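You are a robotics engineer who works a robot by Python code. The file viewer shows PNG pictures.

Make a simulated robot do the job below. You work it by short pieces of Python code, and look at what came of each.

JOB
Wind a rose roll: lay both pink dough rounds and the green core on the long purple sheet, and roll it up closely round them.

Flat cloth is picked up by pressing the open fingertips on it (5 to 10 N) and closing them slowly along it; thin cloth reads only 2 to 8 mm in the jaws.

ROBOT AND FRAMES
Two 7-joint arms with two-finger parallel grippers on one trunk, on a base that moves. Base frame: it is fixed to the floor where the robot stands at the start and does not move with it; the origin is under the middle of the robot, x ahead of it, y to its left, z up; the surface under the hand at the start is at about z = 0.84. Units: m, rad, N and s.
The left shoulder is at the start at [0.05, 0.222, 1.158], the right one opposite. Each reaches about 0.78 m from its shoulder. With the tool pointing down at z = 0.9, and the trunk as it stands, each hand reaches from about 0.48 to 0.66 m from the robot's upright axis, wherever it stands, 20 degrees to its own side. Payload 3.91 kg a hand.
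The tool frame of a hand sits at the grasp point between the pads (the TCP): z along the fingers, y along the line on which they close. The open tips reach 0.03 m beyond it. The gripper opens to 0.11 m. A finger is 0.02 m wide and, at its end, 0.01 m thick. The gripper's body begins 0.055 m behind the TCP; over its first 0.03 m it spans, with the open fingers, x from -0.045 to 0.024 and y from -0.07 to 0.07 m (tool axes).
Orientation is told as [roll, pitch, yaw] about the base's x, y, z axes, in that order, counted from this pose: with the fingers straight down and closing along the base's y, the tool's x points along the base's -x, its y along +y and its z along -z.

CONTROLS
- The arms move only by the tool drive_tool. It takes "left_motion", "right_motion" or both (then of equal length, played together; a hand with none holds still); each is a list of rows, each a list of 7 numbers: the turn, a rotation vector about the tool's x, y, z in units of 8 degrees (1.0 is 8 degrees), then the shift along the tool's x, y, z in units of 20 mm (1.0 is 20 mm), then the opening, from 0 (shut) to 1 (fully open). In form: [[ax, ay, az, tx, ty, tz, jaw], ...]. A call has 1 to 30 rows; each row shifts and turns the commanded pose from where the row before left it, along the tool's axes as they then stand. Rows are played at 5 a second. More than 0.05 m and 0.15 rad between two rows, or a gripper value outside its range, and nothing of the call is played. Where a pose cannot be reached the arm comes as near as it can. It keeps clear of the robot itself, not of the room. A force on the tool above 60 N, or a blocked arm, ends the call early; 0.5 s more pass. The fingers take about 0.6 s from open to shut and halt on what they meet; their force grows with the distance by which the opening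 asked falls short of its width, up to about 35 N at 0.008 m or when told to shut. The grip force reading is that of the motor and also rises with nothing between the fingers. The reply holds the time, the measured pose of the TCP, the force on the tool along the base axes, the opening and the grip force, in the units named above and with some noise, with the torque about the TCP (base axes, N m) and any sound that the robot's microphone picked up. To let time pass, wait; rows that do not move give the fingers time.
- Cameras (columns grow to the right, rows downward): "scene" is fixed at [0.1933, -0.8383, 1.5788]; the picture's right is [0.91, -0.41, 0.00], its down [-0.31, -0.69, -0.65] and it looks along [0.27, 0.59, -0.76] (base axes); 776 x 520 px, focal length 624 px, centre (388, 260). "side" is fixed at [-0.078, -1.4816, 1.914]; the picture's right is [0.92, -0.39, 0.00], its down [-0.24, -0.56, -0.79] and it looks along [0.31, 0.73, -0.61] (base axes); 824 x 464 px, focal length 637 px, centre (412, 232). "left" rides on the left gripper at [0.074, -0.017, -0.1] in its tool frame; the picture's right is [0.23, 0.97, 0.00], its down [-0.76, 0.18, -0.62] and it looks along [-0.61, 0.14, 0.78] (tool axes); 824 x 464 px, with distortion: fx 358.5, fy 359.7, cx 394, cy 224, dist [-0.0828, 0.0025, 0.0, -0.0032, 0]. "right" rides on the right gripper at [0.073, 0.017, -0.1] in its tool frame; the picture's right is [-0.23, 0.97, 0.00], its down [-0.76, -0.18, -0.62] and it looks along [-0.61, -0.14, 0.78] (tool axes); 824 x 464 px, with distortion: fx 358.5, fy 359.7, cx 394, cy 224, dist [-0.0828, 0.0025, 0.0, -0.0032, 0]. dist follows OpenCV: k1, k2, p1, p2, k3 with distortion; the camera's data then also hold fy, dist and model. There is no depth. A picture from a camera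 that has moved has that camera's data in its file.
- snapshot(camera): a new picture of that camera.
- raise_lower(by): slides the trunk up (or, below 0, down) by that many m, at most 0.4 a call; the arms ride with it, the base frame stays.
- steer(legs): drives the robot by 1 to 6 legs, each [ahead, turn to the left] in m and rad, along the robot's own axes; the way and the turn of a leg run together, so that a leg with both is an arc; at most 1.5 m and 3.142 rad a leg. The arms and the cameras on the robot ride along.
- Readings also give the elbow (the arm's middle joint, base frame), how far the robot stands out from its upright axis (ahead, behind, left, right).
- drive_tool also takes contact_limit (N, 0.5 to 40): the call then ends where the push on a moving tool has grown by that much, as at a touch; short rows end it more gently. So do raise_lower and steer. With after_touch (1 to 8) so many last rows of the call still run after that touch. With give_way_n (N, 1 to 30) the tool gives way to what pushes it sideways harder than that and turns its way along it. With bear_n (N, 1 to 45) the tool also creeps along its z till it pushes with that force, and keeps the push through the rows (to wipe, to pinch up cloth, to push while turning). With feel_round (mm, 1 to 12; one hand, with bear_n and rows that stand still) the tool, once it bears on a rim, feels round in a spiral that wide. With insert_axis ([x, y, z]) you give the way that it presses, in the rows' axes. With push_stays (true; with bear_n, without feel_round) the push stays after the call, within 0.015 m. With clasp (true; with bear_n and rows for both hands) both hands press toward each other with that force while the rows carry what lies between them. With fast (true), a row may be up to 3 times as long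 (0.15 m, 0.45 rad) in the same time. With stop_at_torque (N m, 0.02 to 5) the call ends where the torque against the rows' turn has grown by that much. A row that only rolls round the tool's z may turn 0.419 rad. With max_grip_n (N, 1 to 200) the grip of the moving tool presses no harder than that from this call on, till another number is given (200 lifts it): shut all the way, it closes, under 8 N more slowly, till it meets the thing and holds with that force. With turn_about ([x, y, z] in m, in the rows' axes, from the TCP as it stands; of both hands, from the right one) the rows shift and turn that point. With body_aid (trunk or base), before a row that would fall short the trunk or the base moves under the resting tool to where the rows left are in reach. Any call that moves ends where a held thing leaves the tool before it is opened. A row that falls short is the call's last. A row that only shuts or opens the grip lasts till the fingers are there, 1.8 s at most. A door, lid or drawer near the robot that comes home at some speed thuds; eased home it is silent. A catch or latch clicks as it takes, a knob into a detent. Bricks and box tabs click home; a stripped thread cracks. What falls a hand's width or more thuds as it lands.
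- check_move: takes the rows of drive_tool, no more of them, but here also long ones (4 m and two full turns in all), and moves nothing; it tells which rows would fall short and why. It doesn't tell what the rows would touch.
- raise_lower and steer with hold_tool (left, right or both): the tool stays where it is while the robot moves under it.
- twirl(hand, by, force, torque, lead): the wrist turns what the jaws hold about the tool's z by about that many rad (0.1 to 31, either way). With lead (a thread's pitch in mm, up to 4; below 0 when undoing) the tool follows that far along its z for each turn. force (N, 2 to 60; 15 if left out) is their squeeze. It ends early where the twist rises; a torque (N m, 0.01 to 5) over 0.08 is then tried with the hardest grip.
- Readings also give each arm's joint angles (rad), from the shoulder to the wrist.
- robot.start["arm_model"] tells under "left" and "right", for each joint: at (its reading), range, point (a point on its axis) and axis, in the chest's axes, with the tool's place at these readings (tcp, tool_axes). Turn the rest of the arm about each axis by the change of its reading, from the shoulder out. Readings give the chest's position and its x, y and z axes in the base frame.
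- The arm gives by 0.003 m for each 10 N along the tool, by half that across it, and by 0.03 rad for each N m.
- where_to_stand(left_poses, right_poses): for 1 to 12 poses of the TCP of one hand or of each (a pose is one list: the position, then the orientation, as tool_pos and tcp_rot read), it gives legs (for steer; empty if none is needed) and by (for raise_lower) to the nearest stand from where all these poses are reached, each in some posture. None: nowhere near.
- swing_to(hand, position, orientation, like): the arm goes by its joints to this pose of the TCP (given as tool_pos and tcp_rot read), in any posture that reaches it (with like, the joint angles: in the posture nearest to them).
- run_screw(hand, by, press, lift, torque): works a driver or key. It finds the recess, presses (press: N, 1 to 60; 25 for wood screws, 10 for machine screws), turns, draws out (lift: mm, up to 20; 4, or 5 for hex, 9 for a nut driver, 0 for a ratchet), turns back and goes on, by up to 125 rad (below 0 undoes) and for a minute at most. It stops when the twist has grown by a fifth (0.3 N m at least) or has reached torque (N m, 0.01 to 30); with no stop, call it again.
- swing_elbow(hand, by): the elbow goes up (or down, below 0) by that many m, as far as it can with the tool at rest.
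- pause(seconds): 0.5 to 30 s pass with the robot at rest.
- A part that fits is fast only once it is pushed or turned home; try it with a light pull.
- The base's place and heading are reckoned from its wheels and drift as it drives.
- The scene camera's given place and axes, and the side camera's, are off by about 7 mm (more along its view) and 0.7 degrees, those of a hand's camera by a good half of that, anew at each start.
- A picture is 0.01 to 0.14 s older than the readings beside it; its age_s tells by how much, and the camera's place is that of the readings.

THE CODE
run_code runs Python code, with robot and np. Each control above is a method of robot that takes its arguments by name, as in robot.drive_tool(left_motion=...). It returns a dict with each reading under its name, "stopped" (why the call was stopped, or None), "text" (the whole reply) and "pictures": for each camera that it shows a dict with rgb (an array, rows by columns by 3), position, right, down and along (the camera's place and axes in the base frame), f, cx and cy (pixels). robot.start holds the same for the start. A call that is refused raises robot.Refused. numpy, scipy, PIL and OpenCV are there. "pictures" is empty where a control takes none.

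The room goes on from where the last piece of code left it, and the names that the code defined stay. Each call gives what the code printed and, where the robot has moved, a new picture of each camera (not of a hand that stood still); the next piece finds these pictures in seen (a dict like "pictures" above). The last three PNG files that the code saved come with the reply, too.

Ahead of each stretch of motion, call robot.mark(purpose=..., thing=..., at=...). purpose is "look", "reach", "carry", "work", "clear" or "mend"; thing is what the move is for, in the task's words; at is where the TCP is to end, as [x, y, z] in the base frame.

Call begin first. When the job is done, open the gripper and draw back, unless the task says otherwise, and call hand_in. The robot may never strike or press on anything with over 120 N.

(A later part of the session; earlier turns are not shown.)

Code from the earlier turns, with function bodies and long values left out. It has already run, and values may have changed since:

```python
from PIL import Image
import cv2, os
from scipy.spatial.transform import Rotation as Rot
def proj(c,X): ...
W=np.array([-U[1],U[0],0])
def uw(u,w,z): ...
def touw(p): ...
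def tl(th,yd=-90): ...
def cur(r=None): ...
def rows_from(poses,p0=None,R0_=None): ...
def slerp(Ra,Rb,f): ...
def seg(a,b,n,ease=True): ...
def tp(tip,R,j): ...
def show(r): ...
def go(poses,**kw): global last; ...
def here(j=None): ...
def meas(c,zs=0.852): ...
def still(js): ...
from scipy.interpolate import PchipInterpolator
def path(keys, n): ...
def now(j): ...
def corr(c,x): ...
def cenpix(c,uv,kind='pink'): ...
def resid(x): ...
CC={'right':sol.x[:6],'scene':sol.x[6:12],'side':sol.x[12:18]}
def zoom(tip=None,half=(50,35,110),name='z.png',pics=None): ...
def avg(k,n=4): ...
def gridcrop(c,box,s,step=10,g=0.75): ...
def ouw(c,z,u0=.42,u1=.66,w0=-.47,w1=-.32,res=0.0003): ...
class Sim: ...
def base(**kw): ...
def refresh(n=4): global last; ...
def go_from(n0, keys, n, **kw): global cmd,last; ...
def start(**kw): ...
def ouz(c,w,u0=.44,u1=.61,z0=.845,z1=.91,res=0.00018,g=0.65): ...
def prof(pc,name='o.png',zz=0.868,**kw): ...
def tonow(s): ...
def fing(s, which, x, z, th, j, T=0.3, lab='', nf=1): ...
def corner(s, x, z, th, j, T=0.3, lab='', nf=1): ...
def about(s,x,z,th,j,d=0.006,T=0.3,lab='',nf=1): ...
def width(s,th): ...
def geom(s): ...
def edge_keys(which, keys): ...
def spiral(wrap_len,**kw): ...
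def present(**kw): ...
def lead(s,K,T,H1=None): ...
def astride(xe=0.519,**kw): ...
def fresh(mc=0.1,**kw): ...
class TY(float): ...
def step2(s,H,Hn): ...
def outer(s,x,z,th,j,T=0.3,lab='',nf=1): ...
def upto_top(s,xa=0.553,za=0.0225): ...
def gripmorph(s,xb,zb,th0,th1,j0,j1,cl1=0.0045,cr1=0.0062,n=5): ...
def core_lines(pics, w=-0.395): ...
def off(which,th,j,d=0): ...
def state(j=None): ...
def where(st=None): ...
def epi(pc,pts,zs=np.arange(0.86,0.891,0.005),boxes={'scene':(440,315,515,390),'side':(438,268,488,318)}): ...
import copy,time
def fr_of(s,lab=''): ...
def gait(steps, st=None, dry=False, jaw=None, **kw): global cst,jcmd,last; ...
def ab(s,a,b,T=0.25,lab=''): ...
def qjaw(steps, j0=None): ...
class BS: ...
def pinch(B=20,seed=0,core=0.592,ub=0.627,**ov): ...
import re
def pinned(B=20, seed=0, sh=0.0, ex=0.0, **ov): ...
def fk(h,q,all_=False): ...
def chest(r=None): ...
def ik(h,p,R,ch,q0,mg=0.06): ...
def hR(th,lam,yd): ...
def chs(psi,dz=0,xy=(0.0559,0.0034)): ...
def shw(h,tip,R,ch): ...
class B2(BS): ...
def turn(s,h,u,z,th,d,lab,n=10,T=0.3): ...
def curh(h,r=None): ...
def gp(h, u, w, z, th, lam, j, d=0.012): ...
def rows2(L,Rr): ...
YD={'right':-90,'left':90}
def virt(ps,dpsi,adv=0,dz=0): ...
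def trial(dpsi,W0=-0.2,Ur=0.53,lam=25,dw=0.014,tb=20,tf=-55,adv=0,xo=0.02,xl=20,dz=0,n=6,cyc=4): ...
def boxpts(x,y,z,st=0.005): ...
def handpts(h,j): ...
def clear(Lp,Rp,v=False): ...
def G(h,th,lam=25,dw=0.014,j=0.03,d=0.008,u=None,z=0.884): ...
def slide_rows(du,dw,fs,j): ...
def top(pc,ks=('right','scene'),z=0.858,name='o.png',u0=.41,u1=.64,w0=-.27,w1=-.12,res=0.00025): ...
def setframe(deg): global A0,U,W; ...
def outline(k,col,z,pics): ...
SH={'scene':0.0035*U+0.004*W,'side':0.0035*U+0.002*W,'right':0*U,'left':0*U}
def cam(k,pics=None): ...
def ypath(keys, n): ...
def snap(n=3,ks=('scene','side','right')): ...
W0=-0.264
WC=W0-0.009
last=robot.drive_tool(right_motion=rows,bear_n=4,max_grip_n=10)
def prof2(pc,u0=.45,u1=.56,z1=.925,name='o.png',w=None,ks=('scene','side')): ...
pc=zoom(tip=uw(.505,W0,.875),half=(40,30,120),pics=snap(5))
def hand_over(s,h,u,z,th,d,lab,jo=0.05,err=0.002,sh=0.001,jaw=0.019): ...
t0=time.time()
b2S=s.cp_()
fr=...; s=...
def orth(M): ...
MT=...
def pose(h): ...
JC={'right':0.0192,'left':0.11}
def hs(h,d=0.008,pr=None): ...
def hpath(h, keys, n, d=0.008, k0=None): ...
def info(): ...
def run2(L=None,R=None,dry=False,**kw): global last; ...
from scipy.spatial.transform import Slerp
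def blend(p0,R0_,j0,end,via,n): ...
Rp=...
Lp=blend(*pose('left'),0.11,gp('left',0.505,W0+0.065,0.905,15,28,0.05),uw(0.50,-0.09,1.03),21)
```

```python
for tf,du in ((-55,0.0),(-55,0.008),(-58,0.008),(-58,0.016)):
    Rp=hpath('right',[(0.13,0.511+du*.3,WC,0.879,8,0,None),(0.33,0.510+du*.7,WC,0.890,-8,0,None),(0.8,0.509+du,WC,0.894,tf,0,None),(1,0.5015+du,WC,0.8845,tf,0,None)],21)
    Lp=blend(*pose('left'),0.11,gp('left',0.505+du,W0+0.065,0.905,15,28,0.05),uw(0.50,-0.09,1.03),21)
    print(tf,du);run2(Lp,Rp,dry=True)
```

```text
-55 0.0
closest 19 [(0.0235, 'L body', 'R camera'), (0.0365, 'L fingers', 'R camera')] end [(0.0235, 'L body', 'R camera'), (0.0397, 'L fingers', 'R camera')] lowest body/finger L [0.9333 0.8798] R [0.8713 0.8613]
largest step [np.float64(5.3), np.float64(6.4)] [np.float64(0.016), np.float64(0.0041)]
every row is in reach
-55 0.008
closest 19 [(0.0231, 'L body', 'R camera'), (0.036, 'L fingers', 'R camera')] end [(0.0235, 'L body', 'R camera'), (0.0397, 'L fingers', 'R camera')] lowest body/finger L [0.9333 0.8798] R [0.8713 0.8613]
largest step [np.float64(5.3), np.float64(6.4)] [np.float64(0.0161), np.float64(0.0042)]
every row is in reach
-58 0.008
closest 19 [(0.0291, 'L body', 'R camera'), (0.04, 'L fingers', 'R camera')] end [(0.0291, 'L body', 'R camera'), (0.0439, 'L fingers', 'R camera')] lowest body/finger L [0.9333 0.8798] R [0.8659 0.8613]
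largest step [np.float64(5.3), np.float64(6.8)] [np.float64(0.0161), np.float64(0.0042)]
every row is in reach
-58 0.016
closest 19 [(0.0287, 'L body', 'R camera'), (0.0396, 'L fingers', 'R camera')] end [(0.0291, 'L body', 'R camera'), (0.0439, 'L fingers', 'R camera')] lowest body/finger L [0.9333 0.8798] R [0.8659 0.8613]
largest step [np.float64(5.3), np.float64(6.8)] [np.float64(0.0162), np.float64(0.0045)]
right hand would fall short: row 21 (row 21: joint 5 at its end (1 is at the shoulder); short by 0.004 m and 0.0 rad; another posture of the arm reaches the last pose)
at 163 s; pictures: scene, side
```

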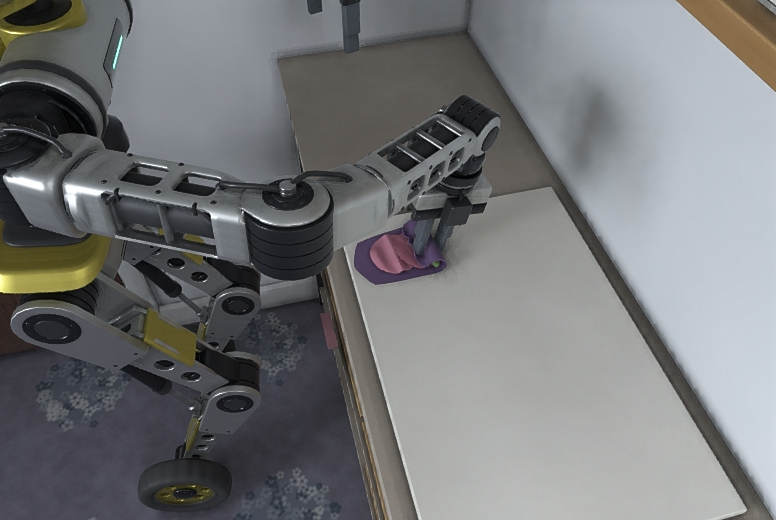

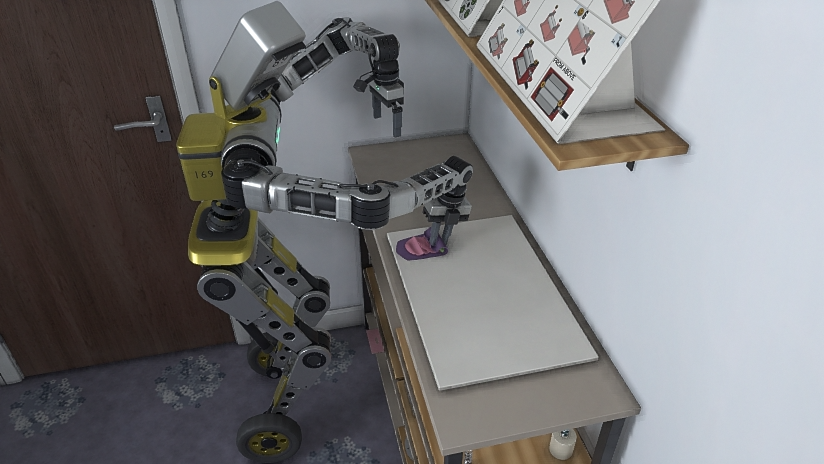

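```python
tf,du=-56,0.006
Rp=hpath('right',[(0.13,0.511+du*.3,WC,0.879,8,0,None),(0.33,0.510+du*.7,WC,0.890,-8,0,None),(0.8,0.509+du,WC,0.894,tf,0,None),(1,0.5015+du,WC,0.8845,tf,0,None)],22)
Lp=blend(*pose('left'),0.11,gp('left',0.507+du,W0+0.067,0.905,15,28,0.05),uw(0.50,-0.09,1.03),22)
robot.mark(purpose='work',thing='purple sheet',at=[float(x) for x in Rp[-1][0]])
run2(Lp,Rp)
def look(n=5,c=None,half=(40,30,130,130)):
    global pc
    pc=snap(n,('scene','side','right','left'));c=uw(0.51,W0,0.88) if c is None else c;ims=[]
    for k,h in zip(('scene','side','right','left'),half):
        q=cam(k,pc);u,v=proj(q,c);im=Image.fromarray(q['rgb']).crop((int(u-h),int(v-h),int(u+h),int(v+h))).resize((700,700),Image.LANCZOS);ims.append((255*(np.array(im)/255.)**0.7).astype(np.uint8))
    Image.fromarray(np.vstack([np.hstack(ims[:2]),np.hstack(ims[2:])])).save('z.png');prof2(pc)
look()
```

```text
left tip [ 0.5099 -0.1967  0.893 ] tilt 15.2 lean 28.2 yaw 0.2 j 0.0501 g 0.0 F [-0.7  -0.03  0.4 ] dread [ 0.0006  0.0007 -0.0023]
     {'B': [0.4771, 0.9019], 'b': [0.4858, 0.8996], 'a': [0.5341, 0.8864], 'A': [0.5428, 0.884]} q [1.59, 0.17, -1.72, 1.19, -1.06, 1.07, -0.39]
right tip [ 0.5151 -0.273   0.8788] tilt -56.0 lean 0.2 yaw 0.4 j 0.0189 g 0.6 F [ 0.91 -0.26  0.3 ] dread [-0.0002  0.0011 -0.0007]
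     {'B': [0.5048, 0.8635], 'b': [0.5098, 0.871], 'a': [0.5204, 0.8866], 'A': [0.5255, 0.8941]} q [1.17, 1.01, -1.53, 2.19, -2.85, 1.0, -0.27]
t 167.5 None
at 168 s; pictures: scene, right, left, side, z.png, o.png
```

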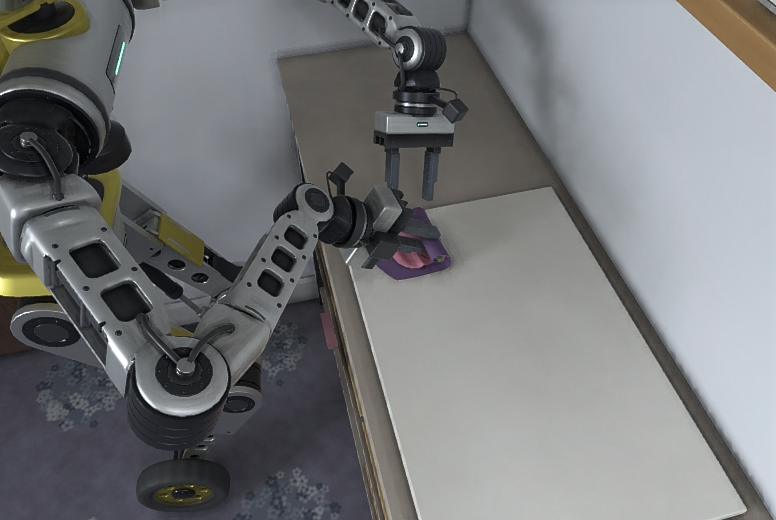

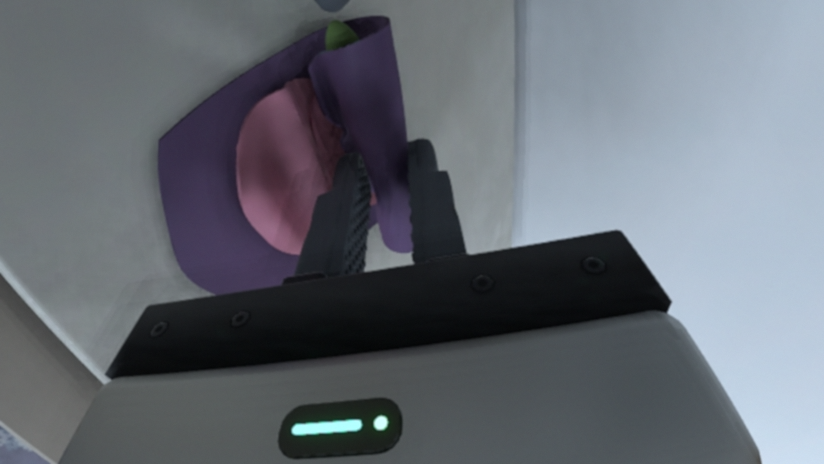

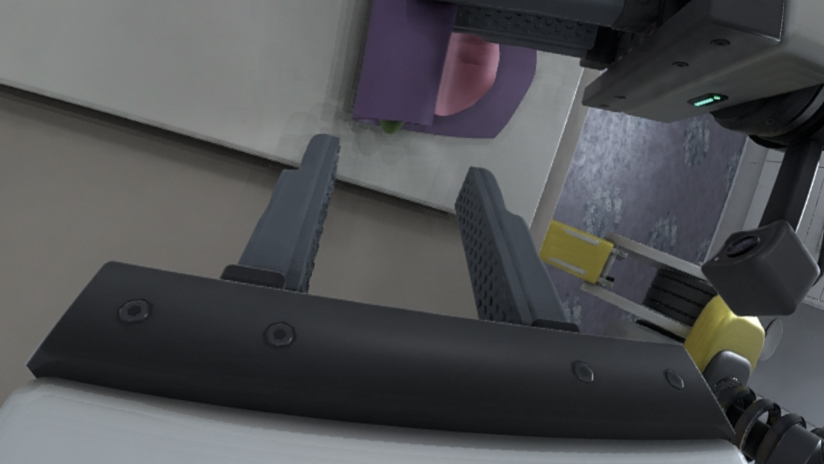

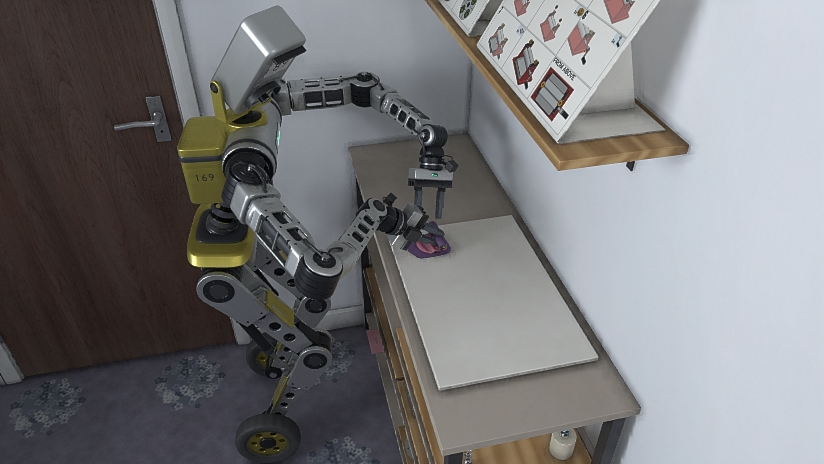

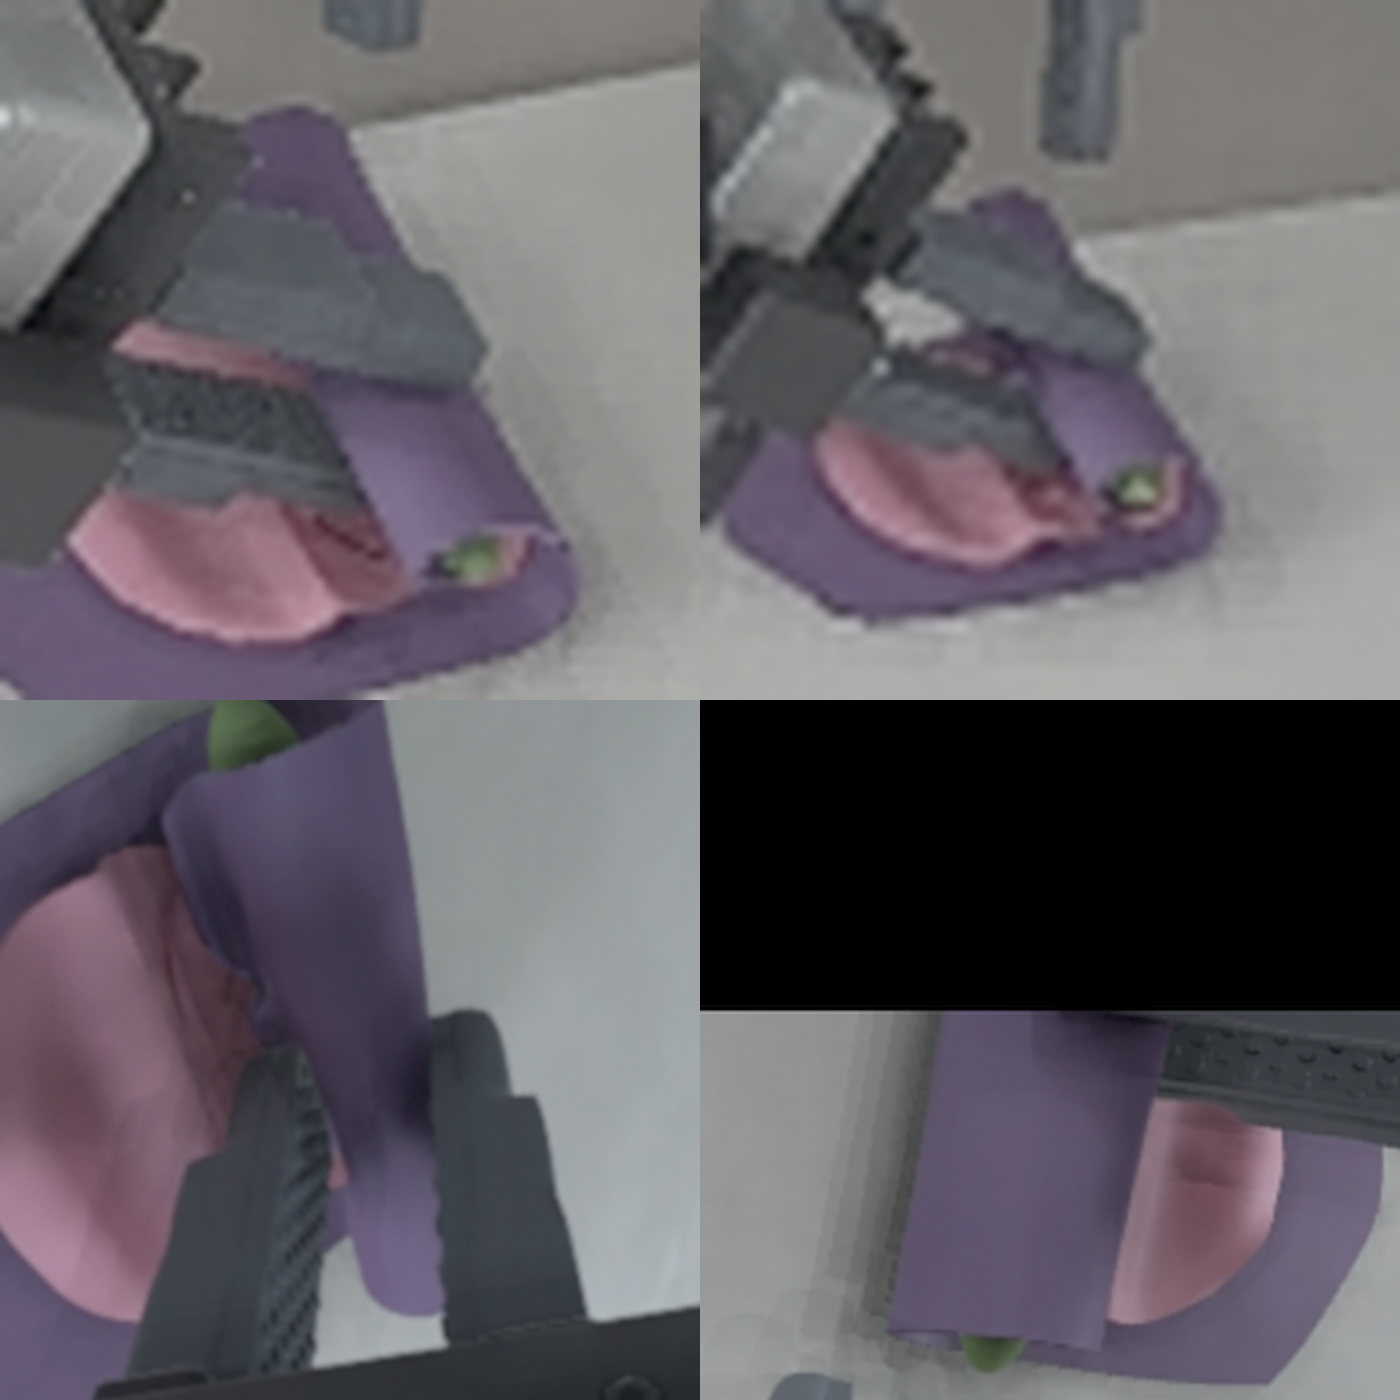

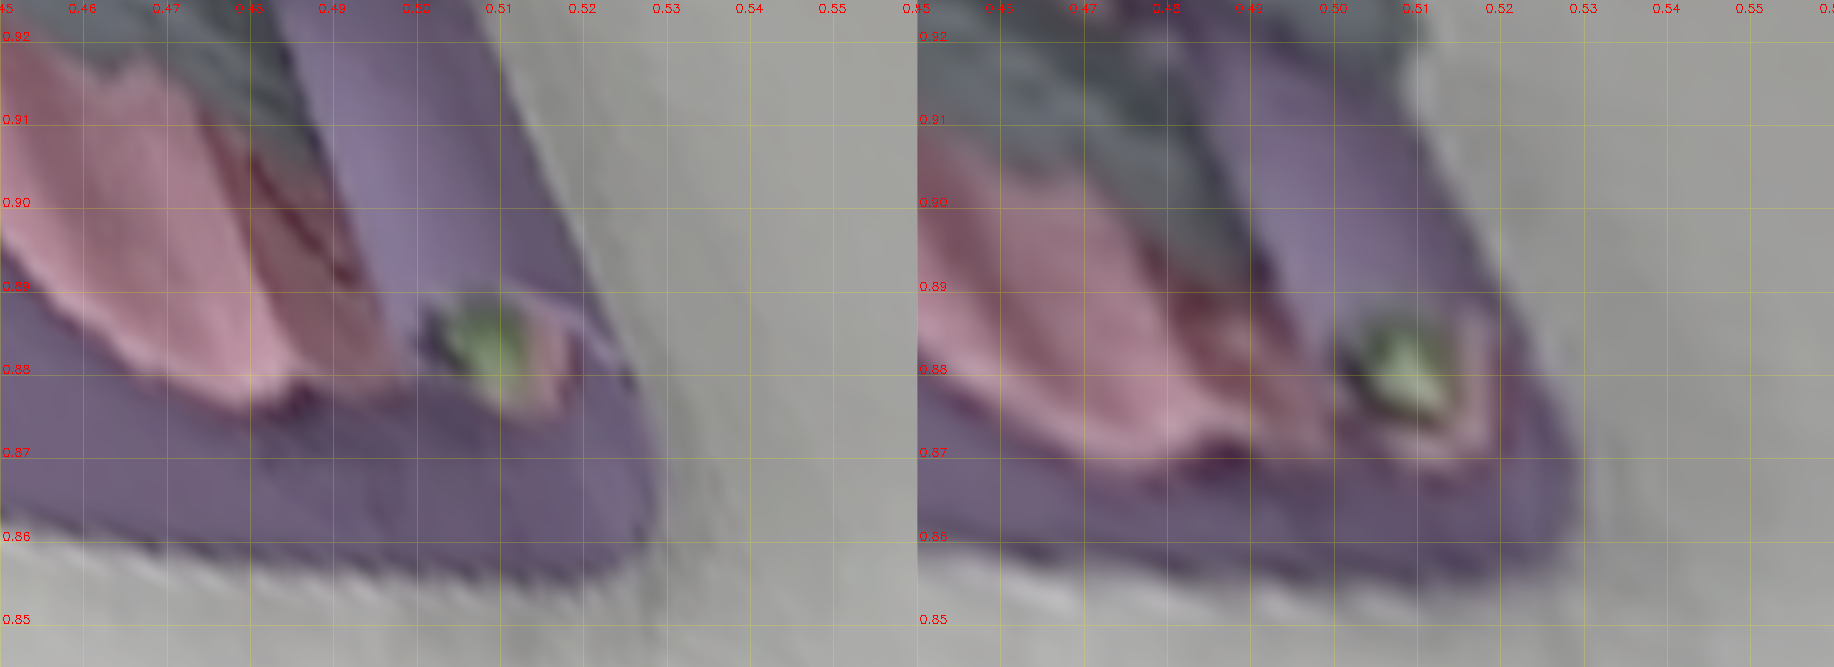

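```python
def overlay(k,box,sc,hands=('left','right'),extra=()):
    c=cam(k,pc);im=Image.fromarray(c['rgb']).crop(box).resize(((box[2]-box[0])*sc,(box[3]-box[1])*sc),Image.LANCZOS);a=(255*(np.array(im)/255.)**0.6).astype(np.uint8)
    Q=lambda X:tuple(int(round(x)) for x in (proj(c,X)-box[:2]+.5)*sc)
    for h in hands:
        p,R=pose(h);j=last[h+'_width']
        for sg in(1,-1):
            q=[p+R@[x,sg*(j/2+y),0.03] for x,y in((-.01,0),(.01,0),(.01,.009),(-.01,.009))]
            for i in range(4): cv2.line(a,Q(q[i]),Q(q[(i+1)%4]),(255,255,0),1)
            for x in(-1,1): cv2.line(a,Q(p+R@[x*.01,sg*j/2,.03]),Q(p+R@[x*.015,sg*j/2,0]),(255,255,0),1)
    for X in extra: cv2.circle(a,Q(X),3,(255,0,0),-1)
    for x in range((box[0]//20+1)*20,box[2],20): cv2.putText(a,str(x),((x-box[0])*sc-10,12),0,0.4,(0,255,255),1);cv2.line(a,((x-box[0])*sc+sc//2,14),((x-box[0])*sc+sc//2,24),(0,255,255),1)
    for y in range((box[1]//20+1)*20,box[3],20): cv2.putText(a,str(y),(2,(y-box[1])*sc+4),0,0.4,(0,255,255),1);cv2.line(a,(28,(y-box[1])*sc+sc//2),(38,(y-box[1])*sc+sc//2),(0,255,255),1)
    return a
Image.fromarray(np.hstack([overlay('left',(290,0,530,230),4),overlay('right',(260,0,480,230),4)])).save('c1.png')
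```

```text
at 168 s; pictures: c1.png
```

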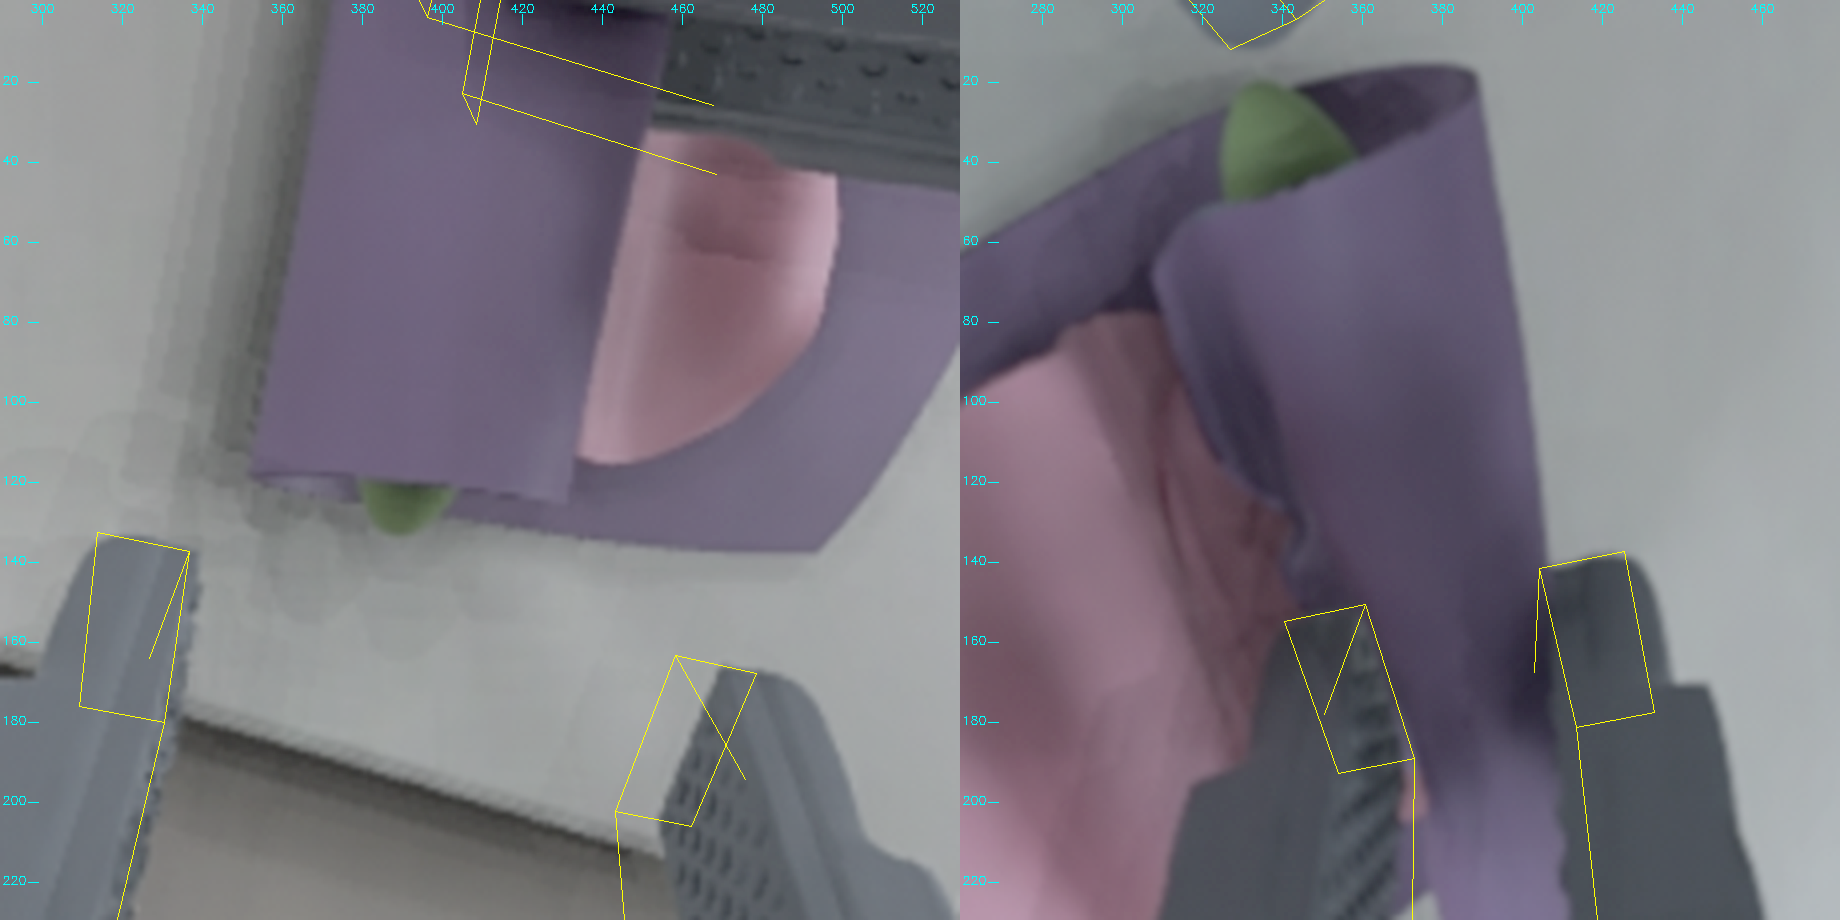

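```python
import inspect
look()
```

```text
at 168 s; pictures: z.png, o.png
```

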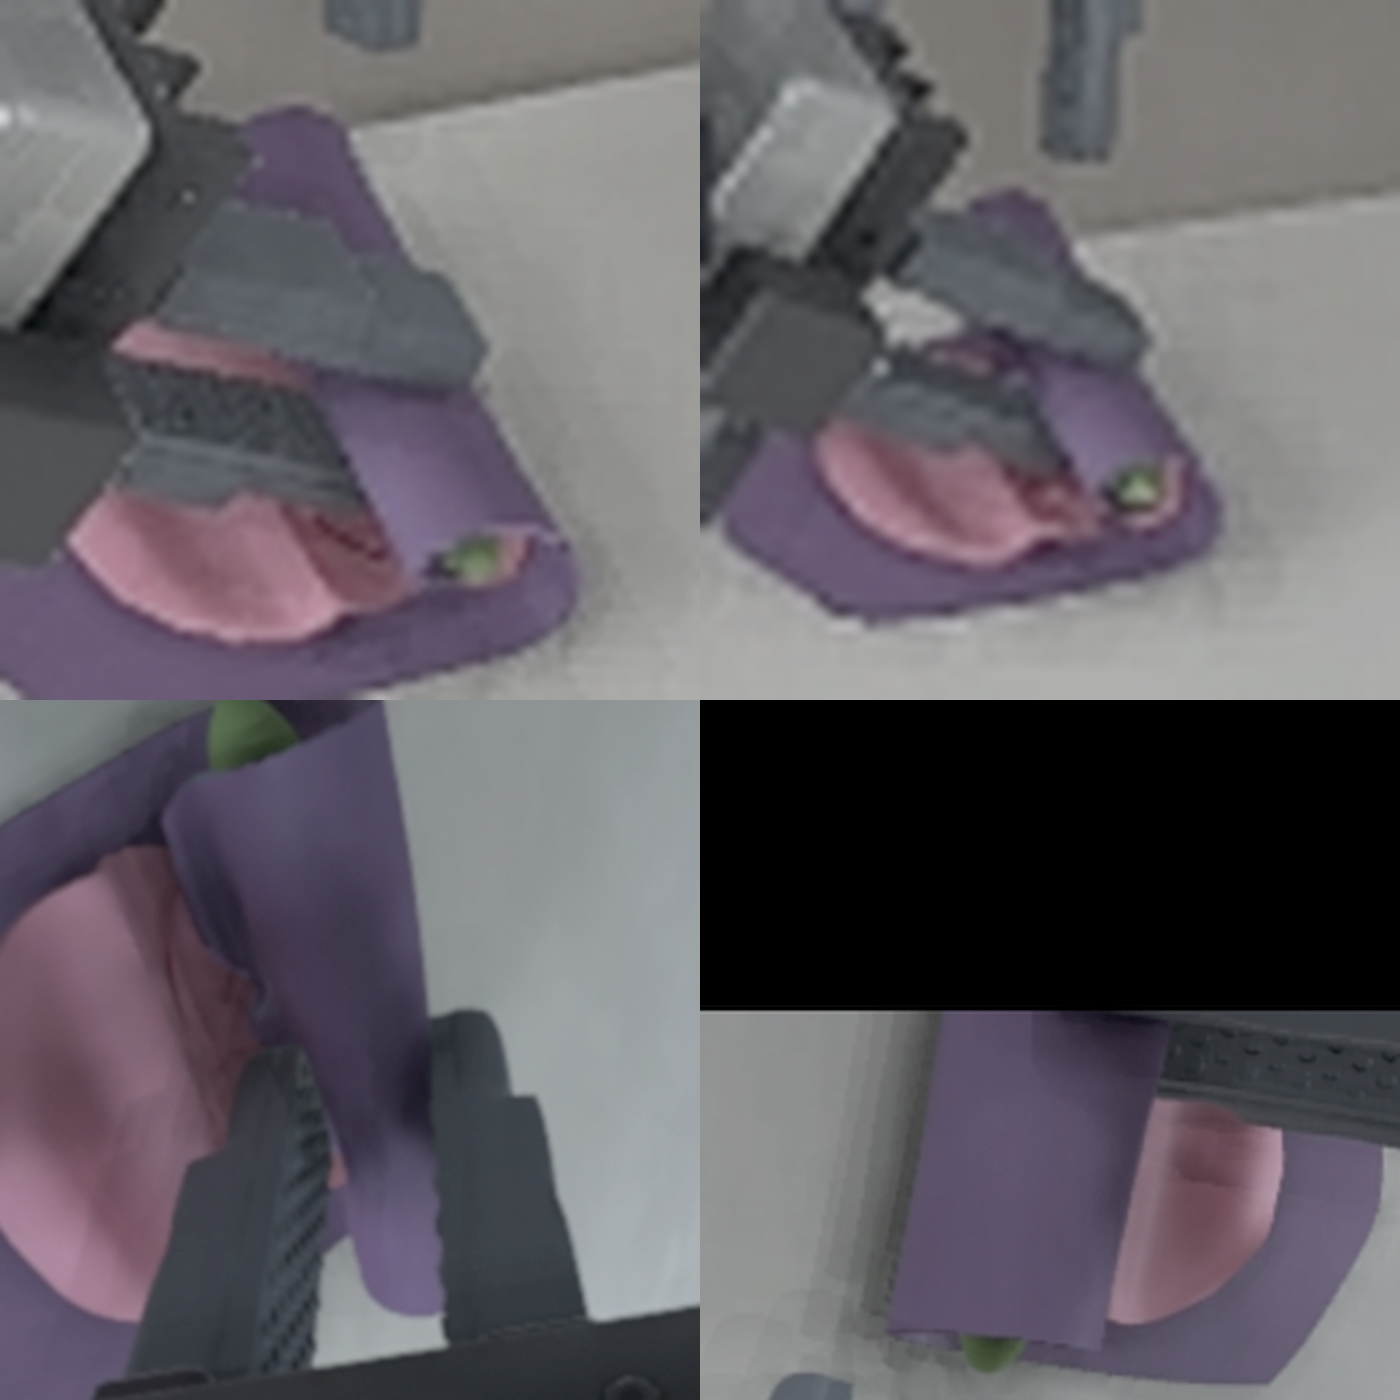

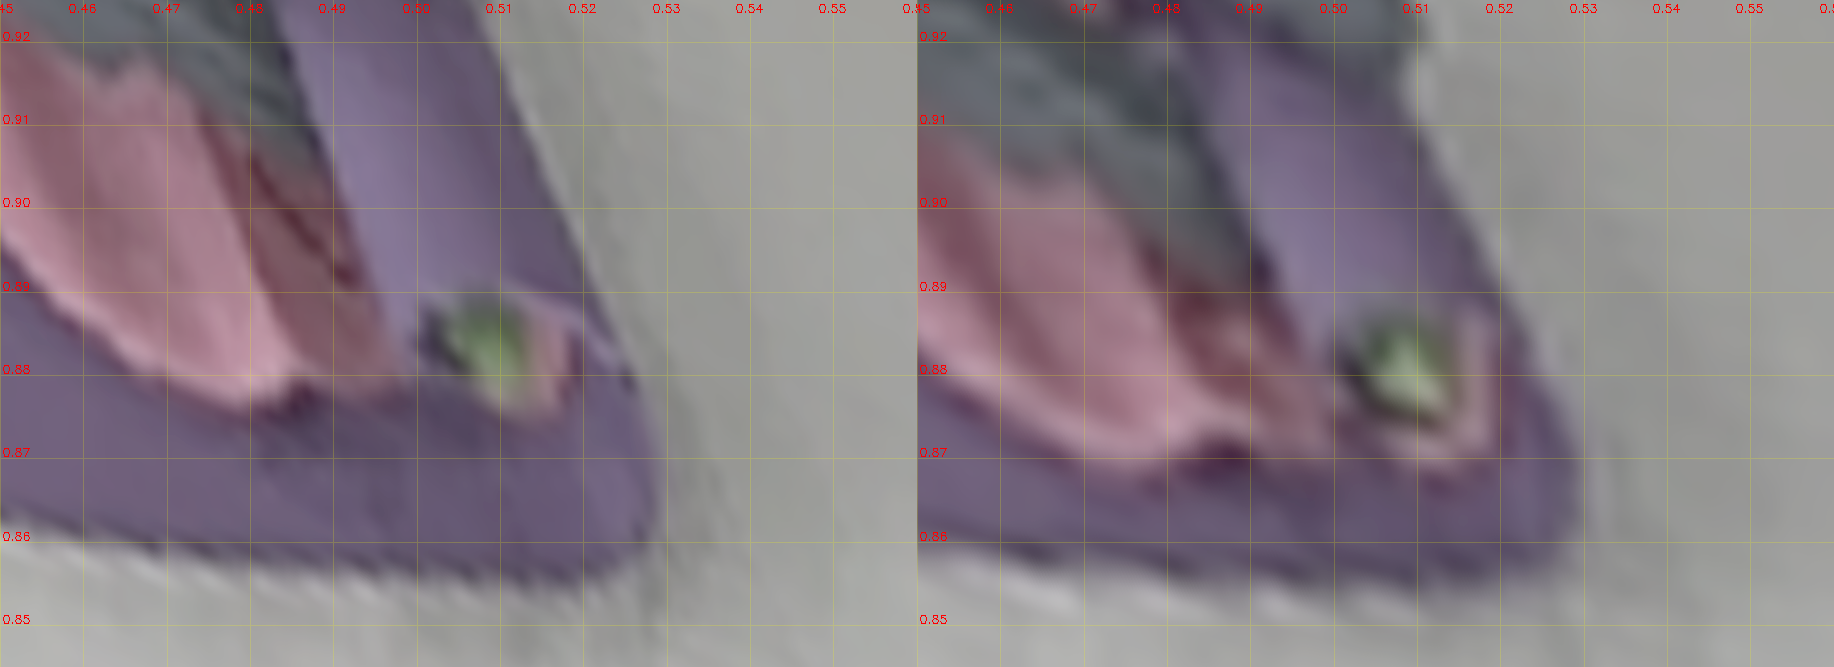

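```python
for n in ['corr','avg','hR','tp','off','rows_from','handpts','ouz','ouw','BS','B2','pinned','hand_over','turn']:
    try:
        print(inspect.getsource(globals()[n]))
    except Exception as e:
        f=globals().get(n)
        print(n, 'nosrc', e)
print(CC,SH,JC,YD)
g=lambda a:(255*(np.array(a)/255.)**0.7).astype(np.uint8)
Image.fromarray(np.vstack([g(pc['left']['rgb']),g(pc['right']['rgb'])])).resize((1236,1392),Image.LANCZOS).save('a.png')
Image.fromarray(g(pc['scene']['rgb'])).resize((1552,1040),Image.LANCZOS).save('b.png')
info()
```

```text
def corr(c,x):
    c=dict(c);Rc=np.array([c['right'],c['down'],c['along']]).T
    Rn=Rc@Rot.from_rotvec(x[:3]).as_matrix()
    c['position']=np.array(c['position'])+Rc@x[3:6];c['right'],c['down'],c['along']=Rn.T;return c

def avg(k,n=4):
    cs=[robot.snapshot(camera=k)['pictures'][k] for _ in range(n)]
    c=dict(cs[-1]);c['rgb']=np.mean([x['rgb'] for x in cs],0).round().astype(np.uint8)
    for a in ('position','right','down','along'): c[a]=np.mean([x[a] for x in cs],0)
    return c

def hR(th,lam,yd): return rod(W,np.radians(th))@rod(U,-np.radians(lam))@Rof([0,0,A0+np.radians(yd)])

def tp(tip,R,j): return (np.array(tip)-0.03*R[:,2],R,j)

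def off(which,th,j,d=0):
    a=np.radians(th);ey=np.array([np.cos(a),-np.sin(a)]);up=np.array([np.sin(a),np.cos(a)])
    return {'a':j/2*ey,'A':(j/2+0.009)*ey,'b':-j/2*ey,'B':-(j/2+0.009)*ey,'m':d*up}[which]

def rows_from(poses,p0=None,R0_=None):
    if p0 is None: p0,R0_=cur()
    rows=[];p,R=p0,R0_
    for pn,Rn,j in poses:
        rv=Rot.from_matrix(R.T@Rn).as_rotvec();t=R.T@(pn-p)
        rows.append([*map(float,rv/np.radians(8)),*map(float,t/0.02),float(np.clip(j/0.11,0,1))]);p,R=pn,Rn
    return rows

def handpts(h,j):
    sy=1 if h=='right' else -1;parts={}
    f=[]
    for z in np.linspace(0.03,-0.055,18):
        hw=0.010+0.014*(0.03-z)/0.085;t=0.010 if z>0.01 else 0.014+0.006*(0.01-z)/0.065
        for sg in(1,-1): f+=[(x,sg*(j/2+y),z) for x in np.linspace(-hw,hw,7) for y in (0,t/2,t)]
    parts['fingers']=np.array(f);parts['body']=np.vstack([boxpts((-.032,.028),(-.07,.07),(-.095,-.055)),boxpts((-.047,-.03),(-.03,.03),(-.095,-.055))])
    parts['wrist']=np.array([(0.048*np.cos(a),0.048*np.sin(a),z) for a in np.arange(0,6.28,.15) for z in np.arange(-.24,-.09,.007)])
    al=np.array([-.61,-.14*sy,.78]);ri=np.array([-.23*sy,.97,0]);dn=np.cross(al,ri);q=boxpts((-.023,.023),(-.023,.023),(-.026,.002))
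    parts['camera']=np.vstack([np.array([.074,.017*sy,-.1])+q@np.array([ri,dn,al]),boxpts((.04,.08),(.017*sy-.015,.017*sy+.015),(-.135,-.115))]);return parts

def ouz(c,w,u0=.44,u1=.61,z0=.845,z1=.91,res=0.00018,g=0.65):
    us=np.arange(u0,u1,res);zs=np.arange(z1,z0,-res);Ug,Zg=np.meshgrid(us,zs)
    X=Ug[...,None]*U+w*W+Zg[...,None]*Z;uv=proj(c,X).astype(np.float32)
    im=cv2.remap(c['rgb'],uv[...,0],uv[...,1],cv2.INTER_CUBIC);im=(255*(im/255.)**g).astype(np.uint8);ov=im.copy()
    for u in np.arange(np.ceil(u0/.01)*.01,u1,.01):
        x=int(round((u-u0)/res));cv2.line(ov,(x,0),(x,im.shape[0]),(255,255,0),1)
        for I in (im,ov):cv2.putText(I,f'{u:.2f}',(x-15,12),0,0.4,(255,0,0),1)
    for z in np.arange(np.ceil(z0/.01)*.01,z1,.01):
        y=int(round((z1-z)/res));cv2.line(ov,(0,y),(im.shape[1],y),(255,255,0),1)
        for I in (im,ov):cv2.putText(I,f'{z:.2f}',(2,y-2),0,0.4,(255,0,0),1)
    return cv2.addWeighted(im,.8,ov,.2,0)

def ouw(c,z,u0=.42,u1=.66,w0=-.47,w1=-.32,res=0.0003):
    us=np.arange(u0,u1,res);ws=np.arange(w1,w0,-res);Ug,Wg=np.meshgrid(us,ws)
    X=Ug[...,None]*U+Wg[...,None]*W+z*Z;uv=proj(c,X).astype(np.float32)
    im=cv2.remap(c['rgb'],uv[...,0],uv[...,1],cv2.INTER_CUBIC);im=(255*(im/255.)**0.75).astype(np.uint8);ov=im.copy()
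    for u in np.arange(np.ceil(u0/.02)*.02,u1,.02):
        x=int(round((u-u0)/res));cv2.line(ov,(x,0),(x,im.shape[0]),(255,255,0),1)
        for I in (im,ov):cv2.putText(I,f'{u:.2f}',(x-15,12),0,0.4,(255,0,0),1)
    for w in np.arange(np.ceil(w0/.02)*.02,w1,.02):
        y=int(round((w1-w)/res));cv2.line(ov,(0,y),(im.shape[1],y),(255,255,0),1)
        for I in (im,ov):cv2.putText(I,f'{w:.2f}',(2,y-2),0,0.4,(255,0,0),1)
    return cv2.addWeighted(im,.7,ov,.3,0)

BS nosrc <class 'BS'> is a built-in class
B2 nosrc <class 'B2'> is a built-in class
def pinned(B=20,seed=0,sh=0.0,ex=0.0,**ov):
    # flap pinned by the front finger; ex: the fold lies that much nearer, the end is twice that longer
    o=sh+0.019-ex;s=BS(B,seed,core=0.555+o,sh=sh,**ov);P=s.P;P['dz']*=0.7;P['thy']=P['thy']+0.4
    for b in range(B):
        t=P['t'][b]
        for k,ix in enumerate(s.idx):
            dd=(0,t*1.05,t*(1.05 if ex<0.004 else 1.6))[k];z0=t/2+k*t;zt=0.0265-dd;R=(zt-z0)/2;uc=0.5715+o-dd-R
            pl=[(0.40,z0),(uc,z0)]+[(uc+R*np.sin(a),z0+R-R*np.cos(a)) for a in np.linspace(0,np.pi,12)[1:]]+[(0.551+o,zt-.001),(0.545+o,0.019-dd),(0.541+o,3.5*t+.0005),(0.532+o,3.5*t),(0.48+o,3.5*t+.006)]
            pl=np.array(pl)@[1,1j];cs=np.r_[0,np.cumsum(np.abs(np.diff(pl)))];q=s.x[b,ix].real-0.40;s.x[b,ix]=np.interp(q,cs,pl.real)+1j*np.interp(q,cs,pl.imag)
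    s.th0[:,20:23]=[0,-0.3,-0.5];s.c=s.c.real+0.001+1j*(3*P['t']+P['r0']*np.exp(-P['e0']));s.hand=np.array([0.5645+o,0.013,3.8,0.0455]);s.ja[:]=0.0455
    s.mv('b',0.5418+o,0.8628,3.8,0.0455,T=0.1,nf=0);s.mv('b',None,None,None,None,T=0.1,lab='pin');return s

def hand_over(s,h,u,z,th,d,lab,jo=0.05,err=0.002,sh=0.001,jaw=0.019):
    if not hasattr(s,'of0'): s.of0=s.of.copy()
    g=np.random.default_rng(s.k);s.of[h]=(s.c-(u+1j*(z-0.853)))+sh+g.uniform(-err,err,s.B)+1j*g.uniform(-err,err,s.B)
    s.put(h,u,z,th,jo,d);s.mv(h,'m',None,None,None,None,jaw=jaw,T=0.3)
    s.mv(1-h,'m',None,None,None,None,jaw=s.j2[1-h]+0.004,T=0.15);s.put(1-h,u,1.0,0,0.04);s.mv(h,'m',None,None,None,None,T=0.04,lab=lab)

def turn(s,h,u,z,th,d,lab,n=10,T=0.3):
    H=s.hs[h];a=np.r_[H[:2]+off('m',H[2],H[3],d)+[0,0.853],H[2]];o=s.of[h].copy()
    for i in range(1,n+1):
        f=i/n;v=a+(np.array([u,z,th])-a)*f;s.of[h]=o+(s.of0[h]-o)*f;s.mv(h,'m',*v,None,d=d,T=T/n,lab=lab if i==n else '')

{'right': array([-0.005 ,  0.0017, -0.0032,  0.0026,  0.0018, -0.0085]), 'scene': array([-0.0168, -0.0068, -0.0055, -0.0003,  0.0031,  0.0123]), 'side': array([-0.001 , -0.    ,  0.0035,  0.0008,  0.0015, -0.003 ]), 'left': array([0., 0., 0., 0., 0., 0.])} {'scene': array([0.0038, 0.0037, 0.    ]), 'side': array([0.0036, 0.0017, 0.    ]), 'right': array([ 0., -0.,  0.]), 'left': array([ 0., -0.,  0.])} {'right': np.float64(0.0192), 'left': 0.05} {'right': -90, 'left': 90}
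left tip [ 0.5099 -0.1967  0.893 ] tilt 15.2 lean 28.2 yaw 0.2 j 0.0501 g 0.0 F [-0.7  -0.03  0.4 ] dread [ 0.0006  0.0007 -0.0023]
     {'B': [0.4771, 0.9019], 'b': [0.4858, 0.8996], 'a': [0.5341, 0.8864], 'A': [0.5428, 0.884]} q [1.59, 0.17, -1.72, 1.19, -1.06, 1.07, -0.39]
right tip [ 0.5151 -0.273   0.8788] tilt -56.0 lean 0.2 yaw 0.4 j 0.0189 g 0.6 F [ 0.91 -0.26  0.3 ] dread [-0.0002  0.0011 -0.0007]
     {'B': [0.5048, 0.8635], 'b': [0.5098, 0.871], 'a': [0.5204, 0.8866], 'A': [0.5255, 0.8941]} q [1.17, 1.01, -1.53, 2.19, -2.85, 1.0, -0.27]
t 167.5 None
at 168 s; pictures: a.png, b.png
```

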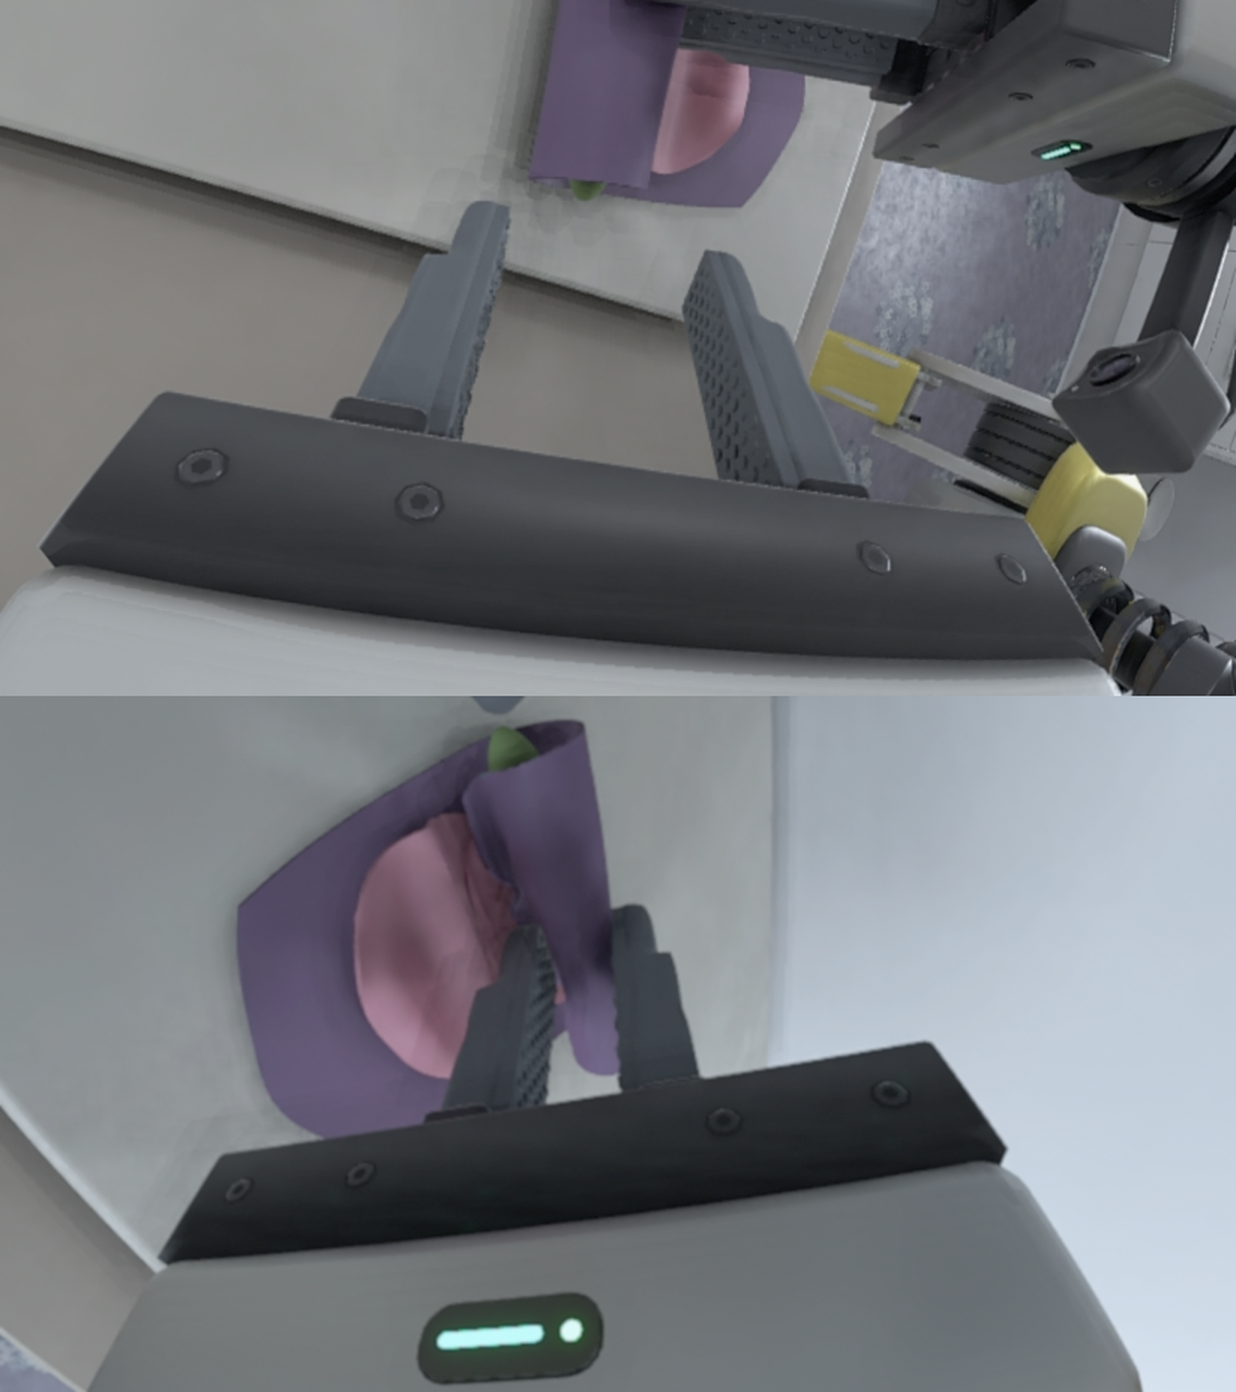

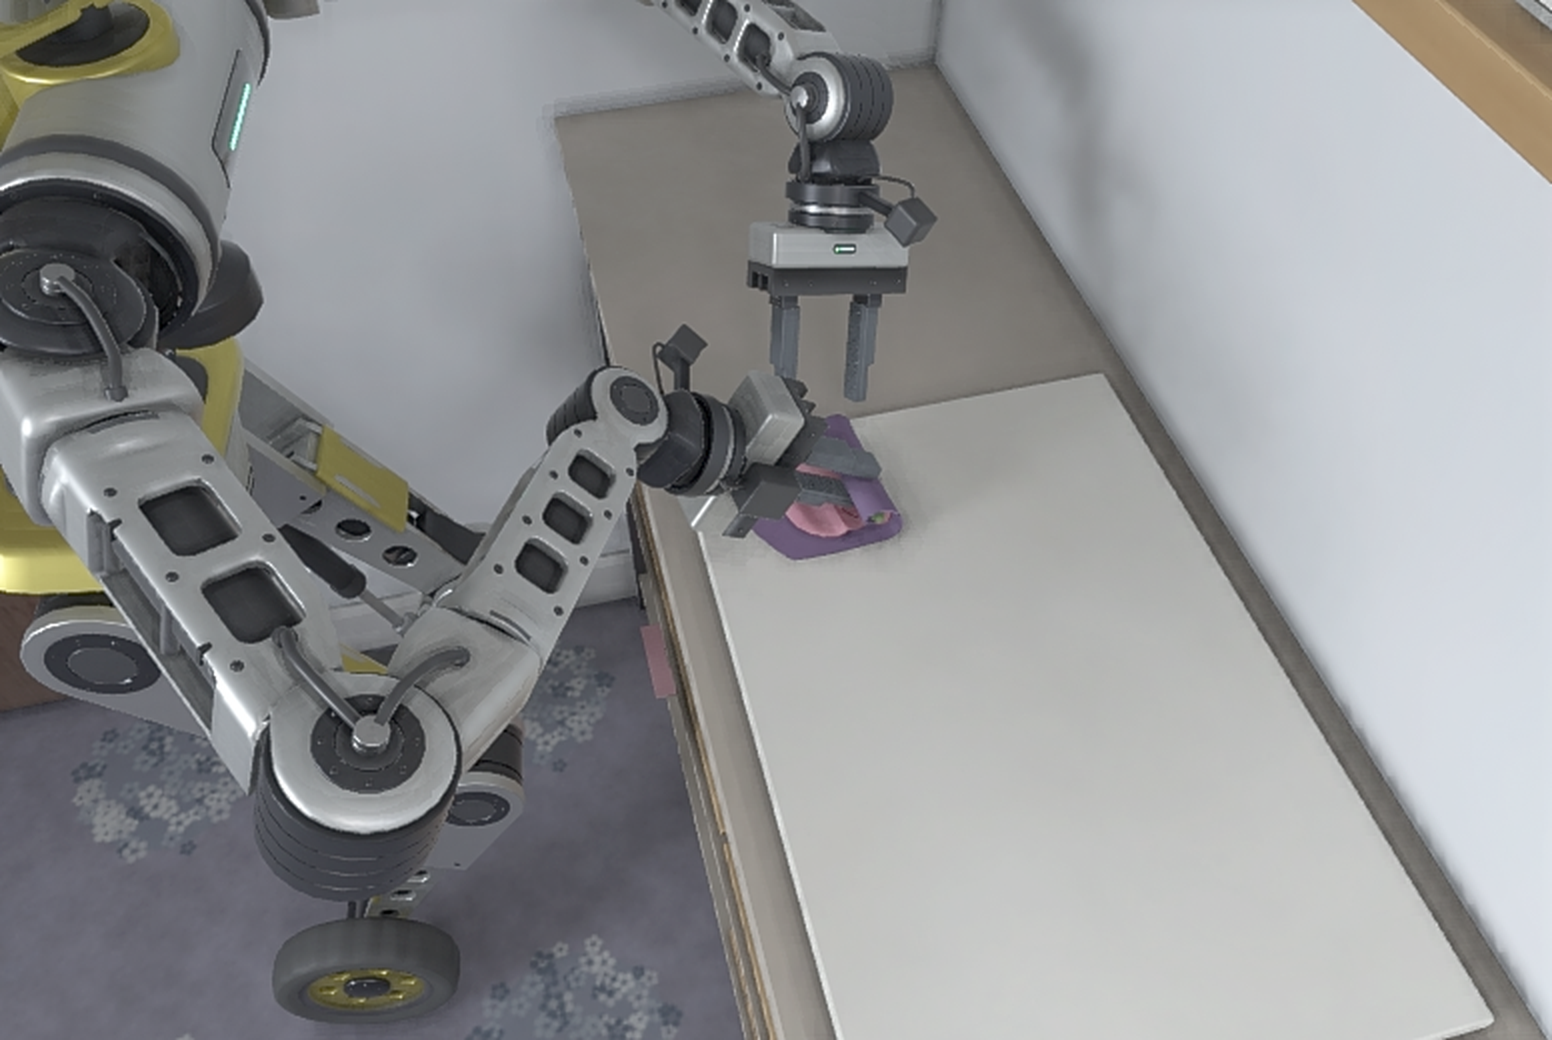

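```python
pc=snap(8,('scene','side','right','left'))
a=overlay('left',(310,0,610,220),5);b=overlay('right',(140,0,440,220),5)
Image.fromarray(a).save('a.png');Image.fromarray(b).save('b.png')
```

```text
at 168 s; pictures: a.png, b.png
```

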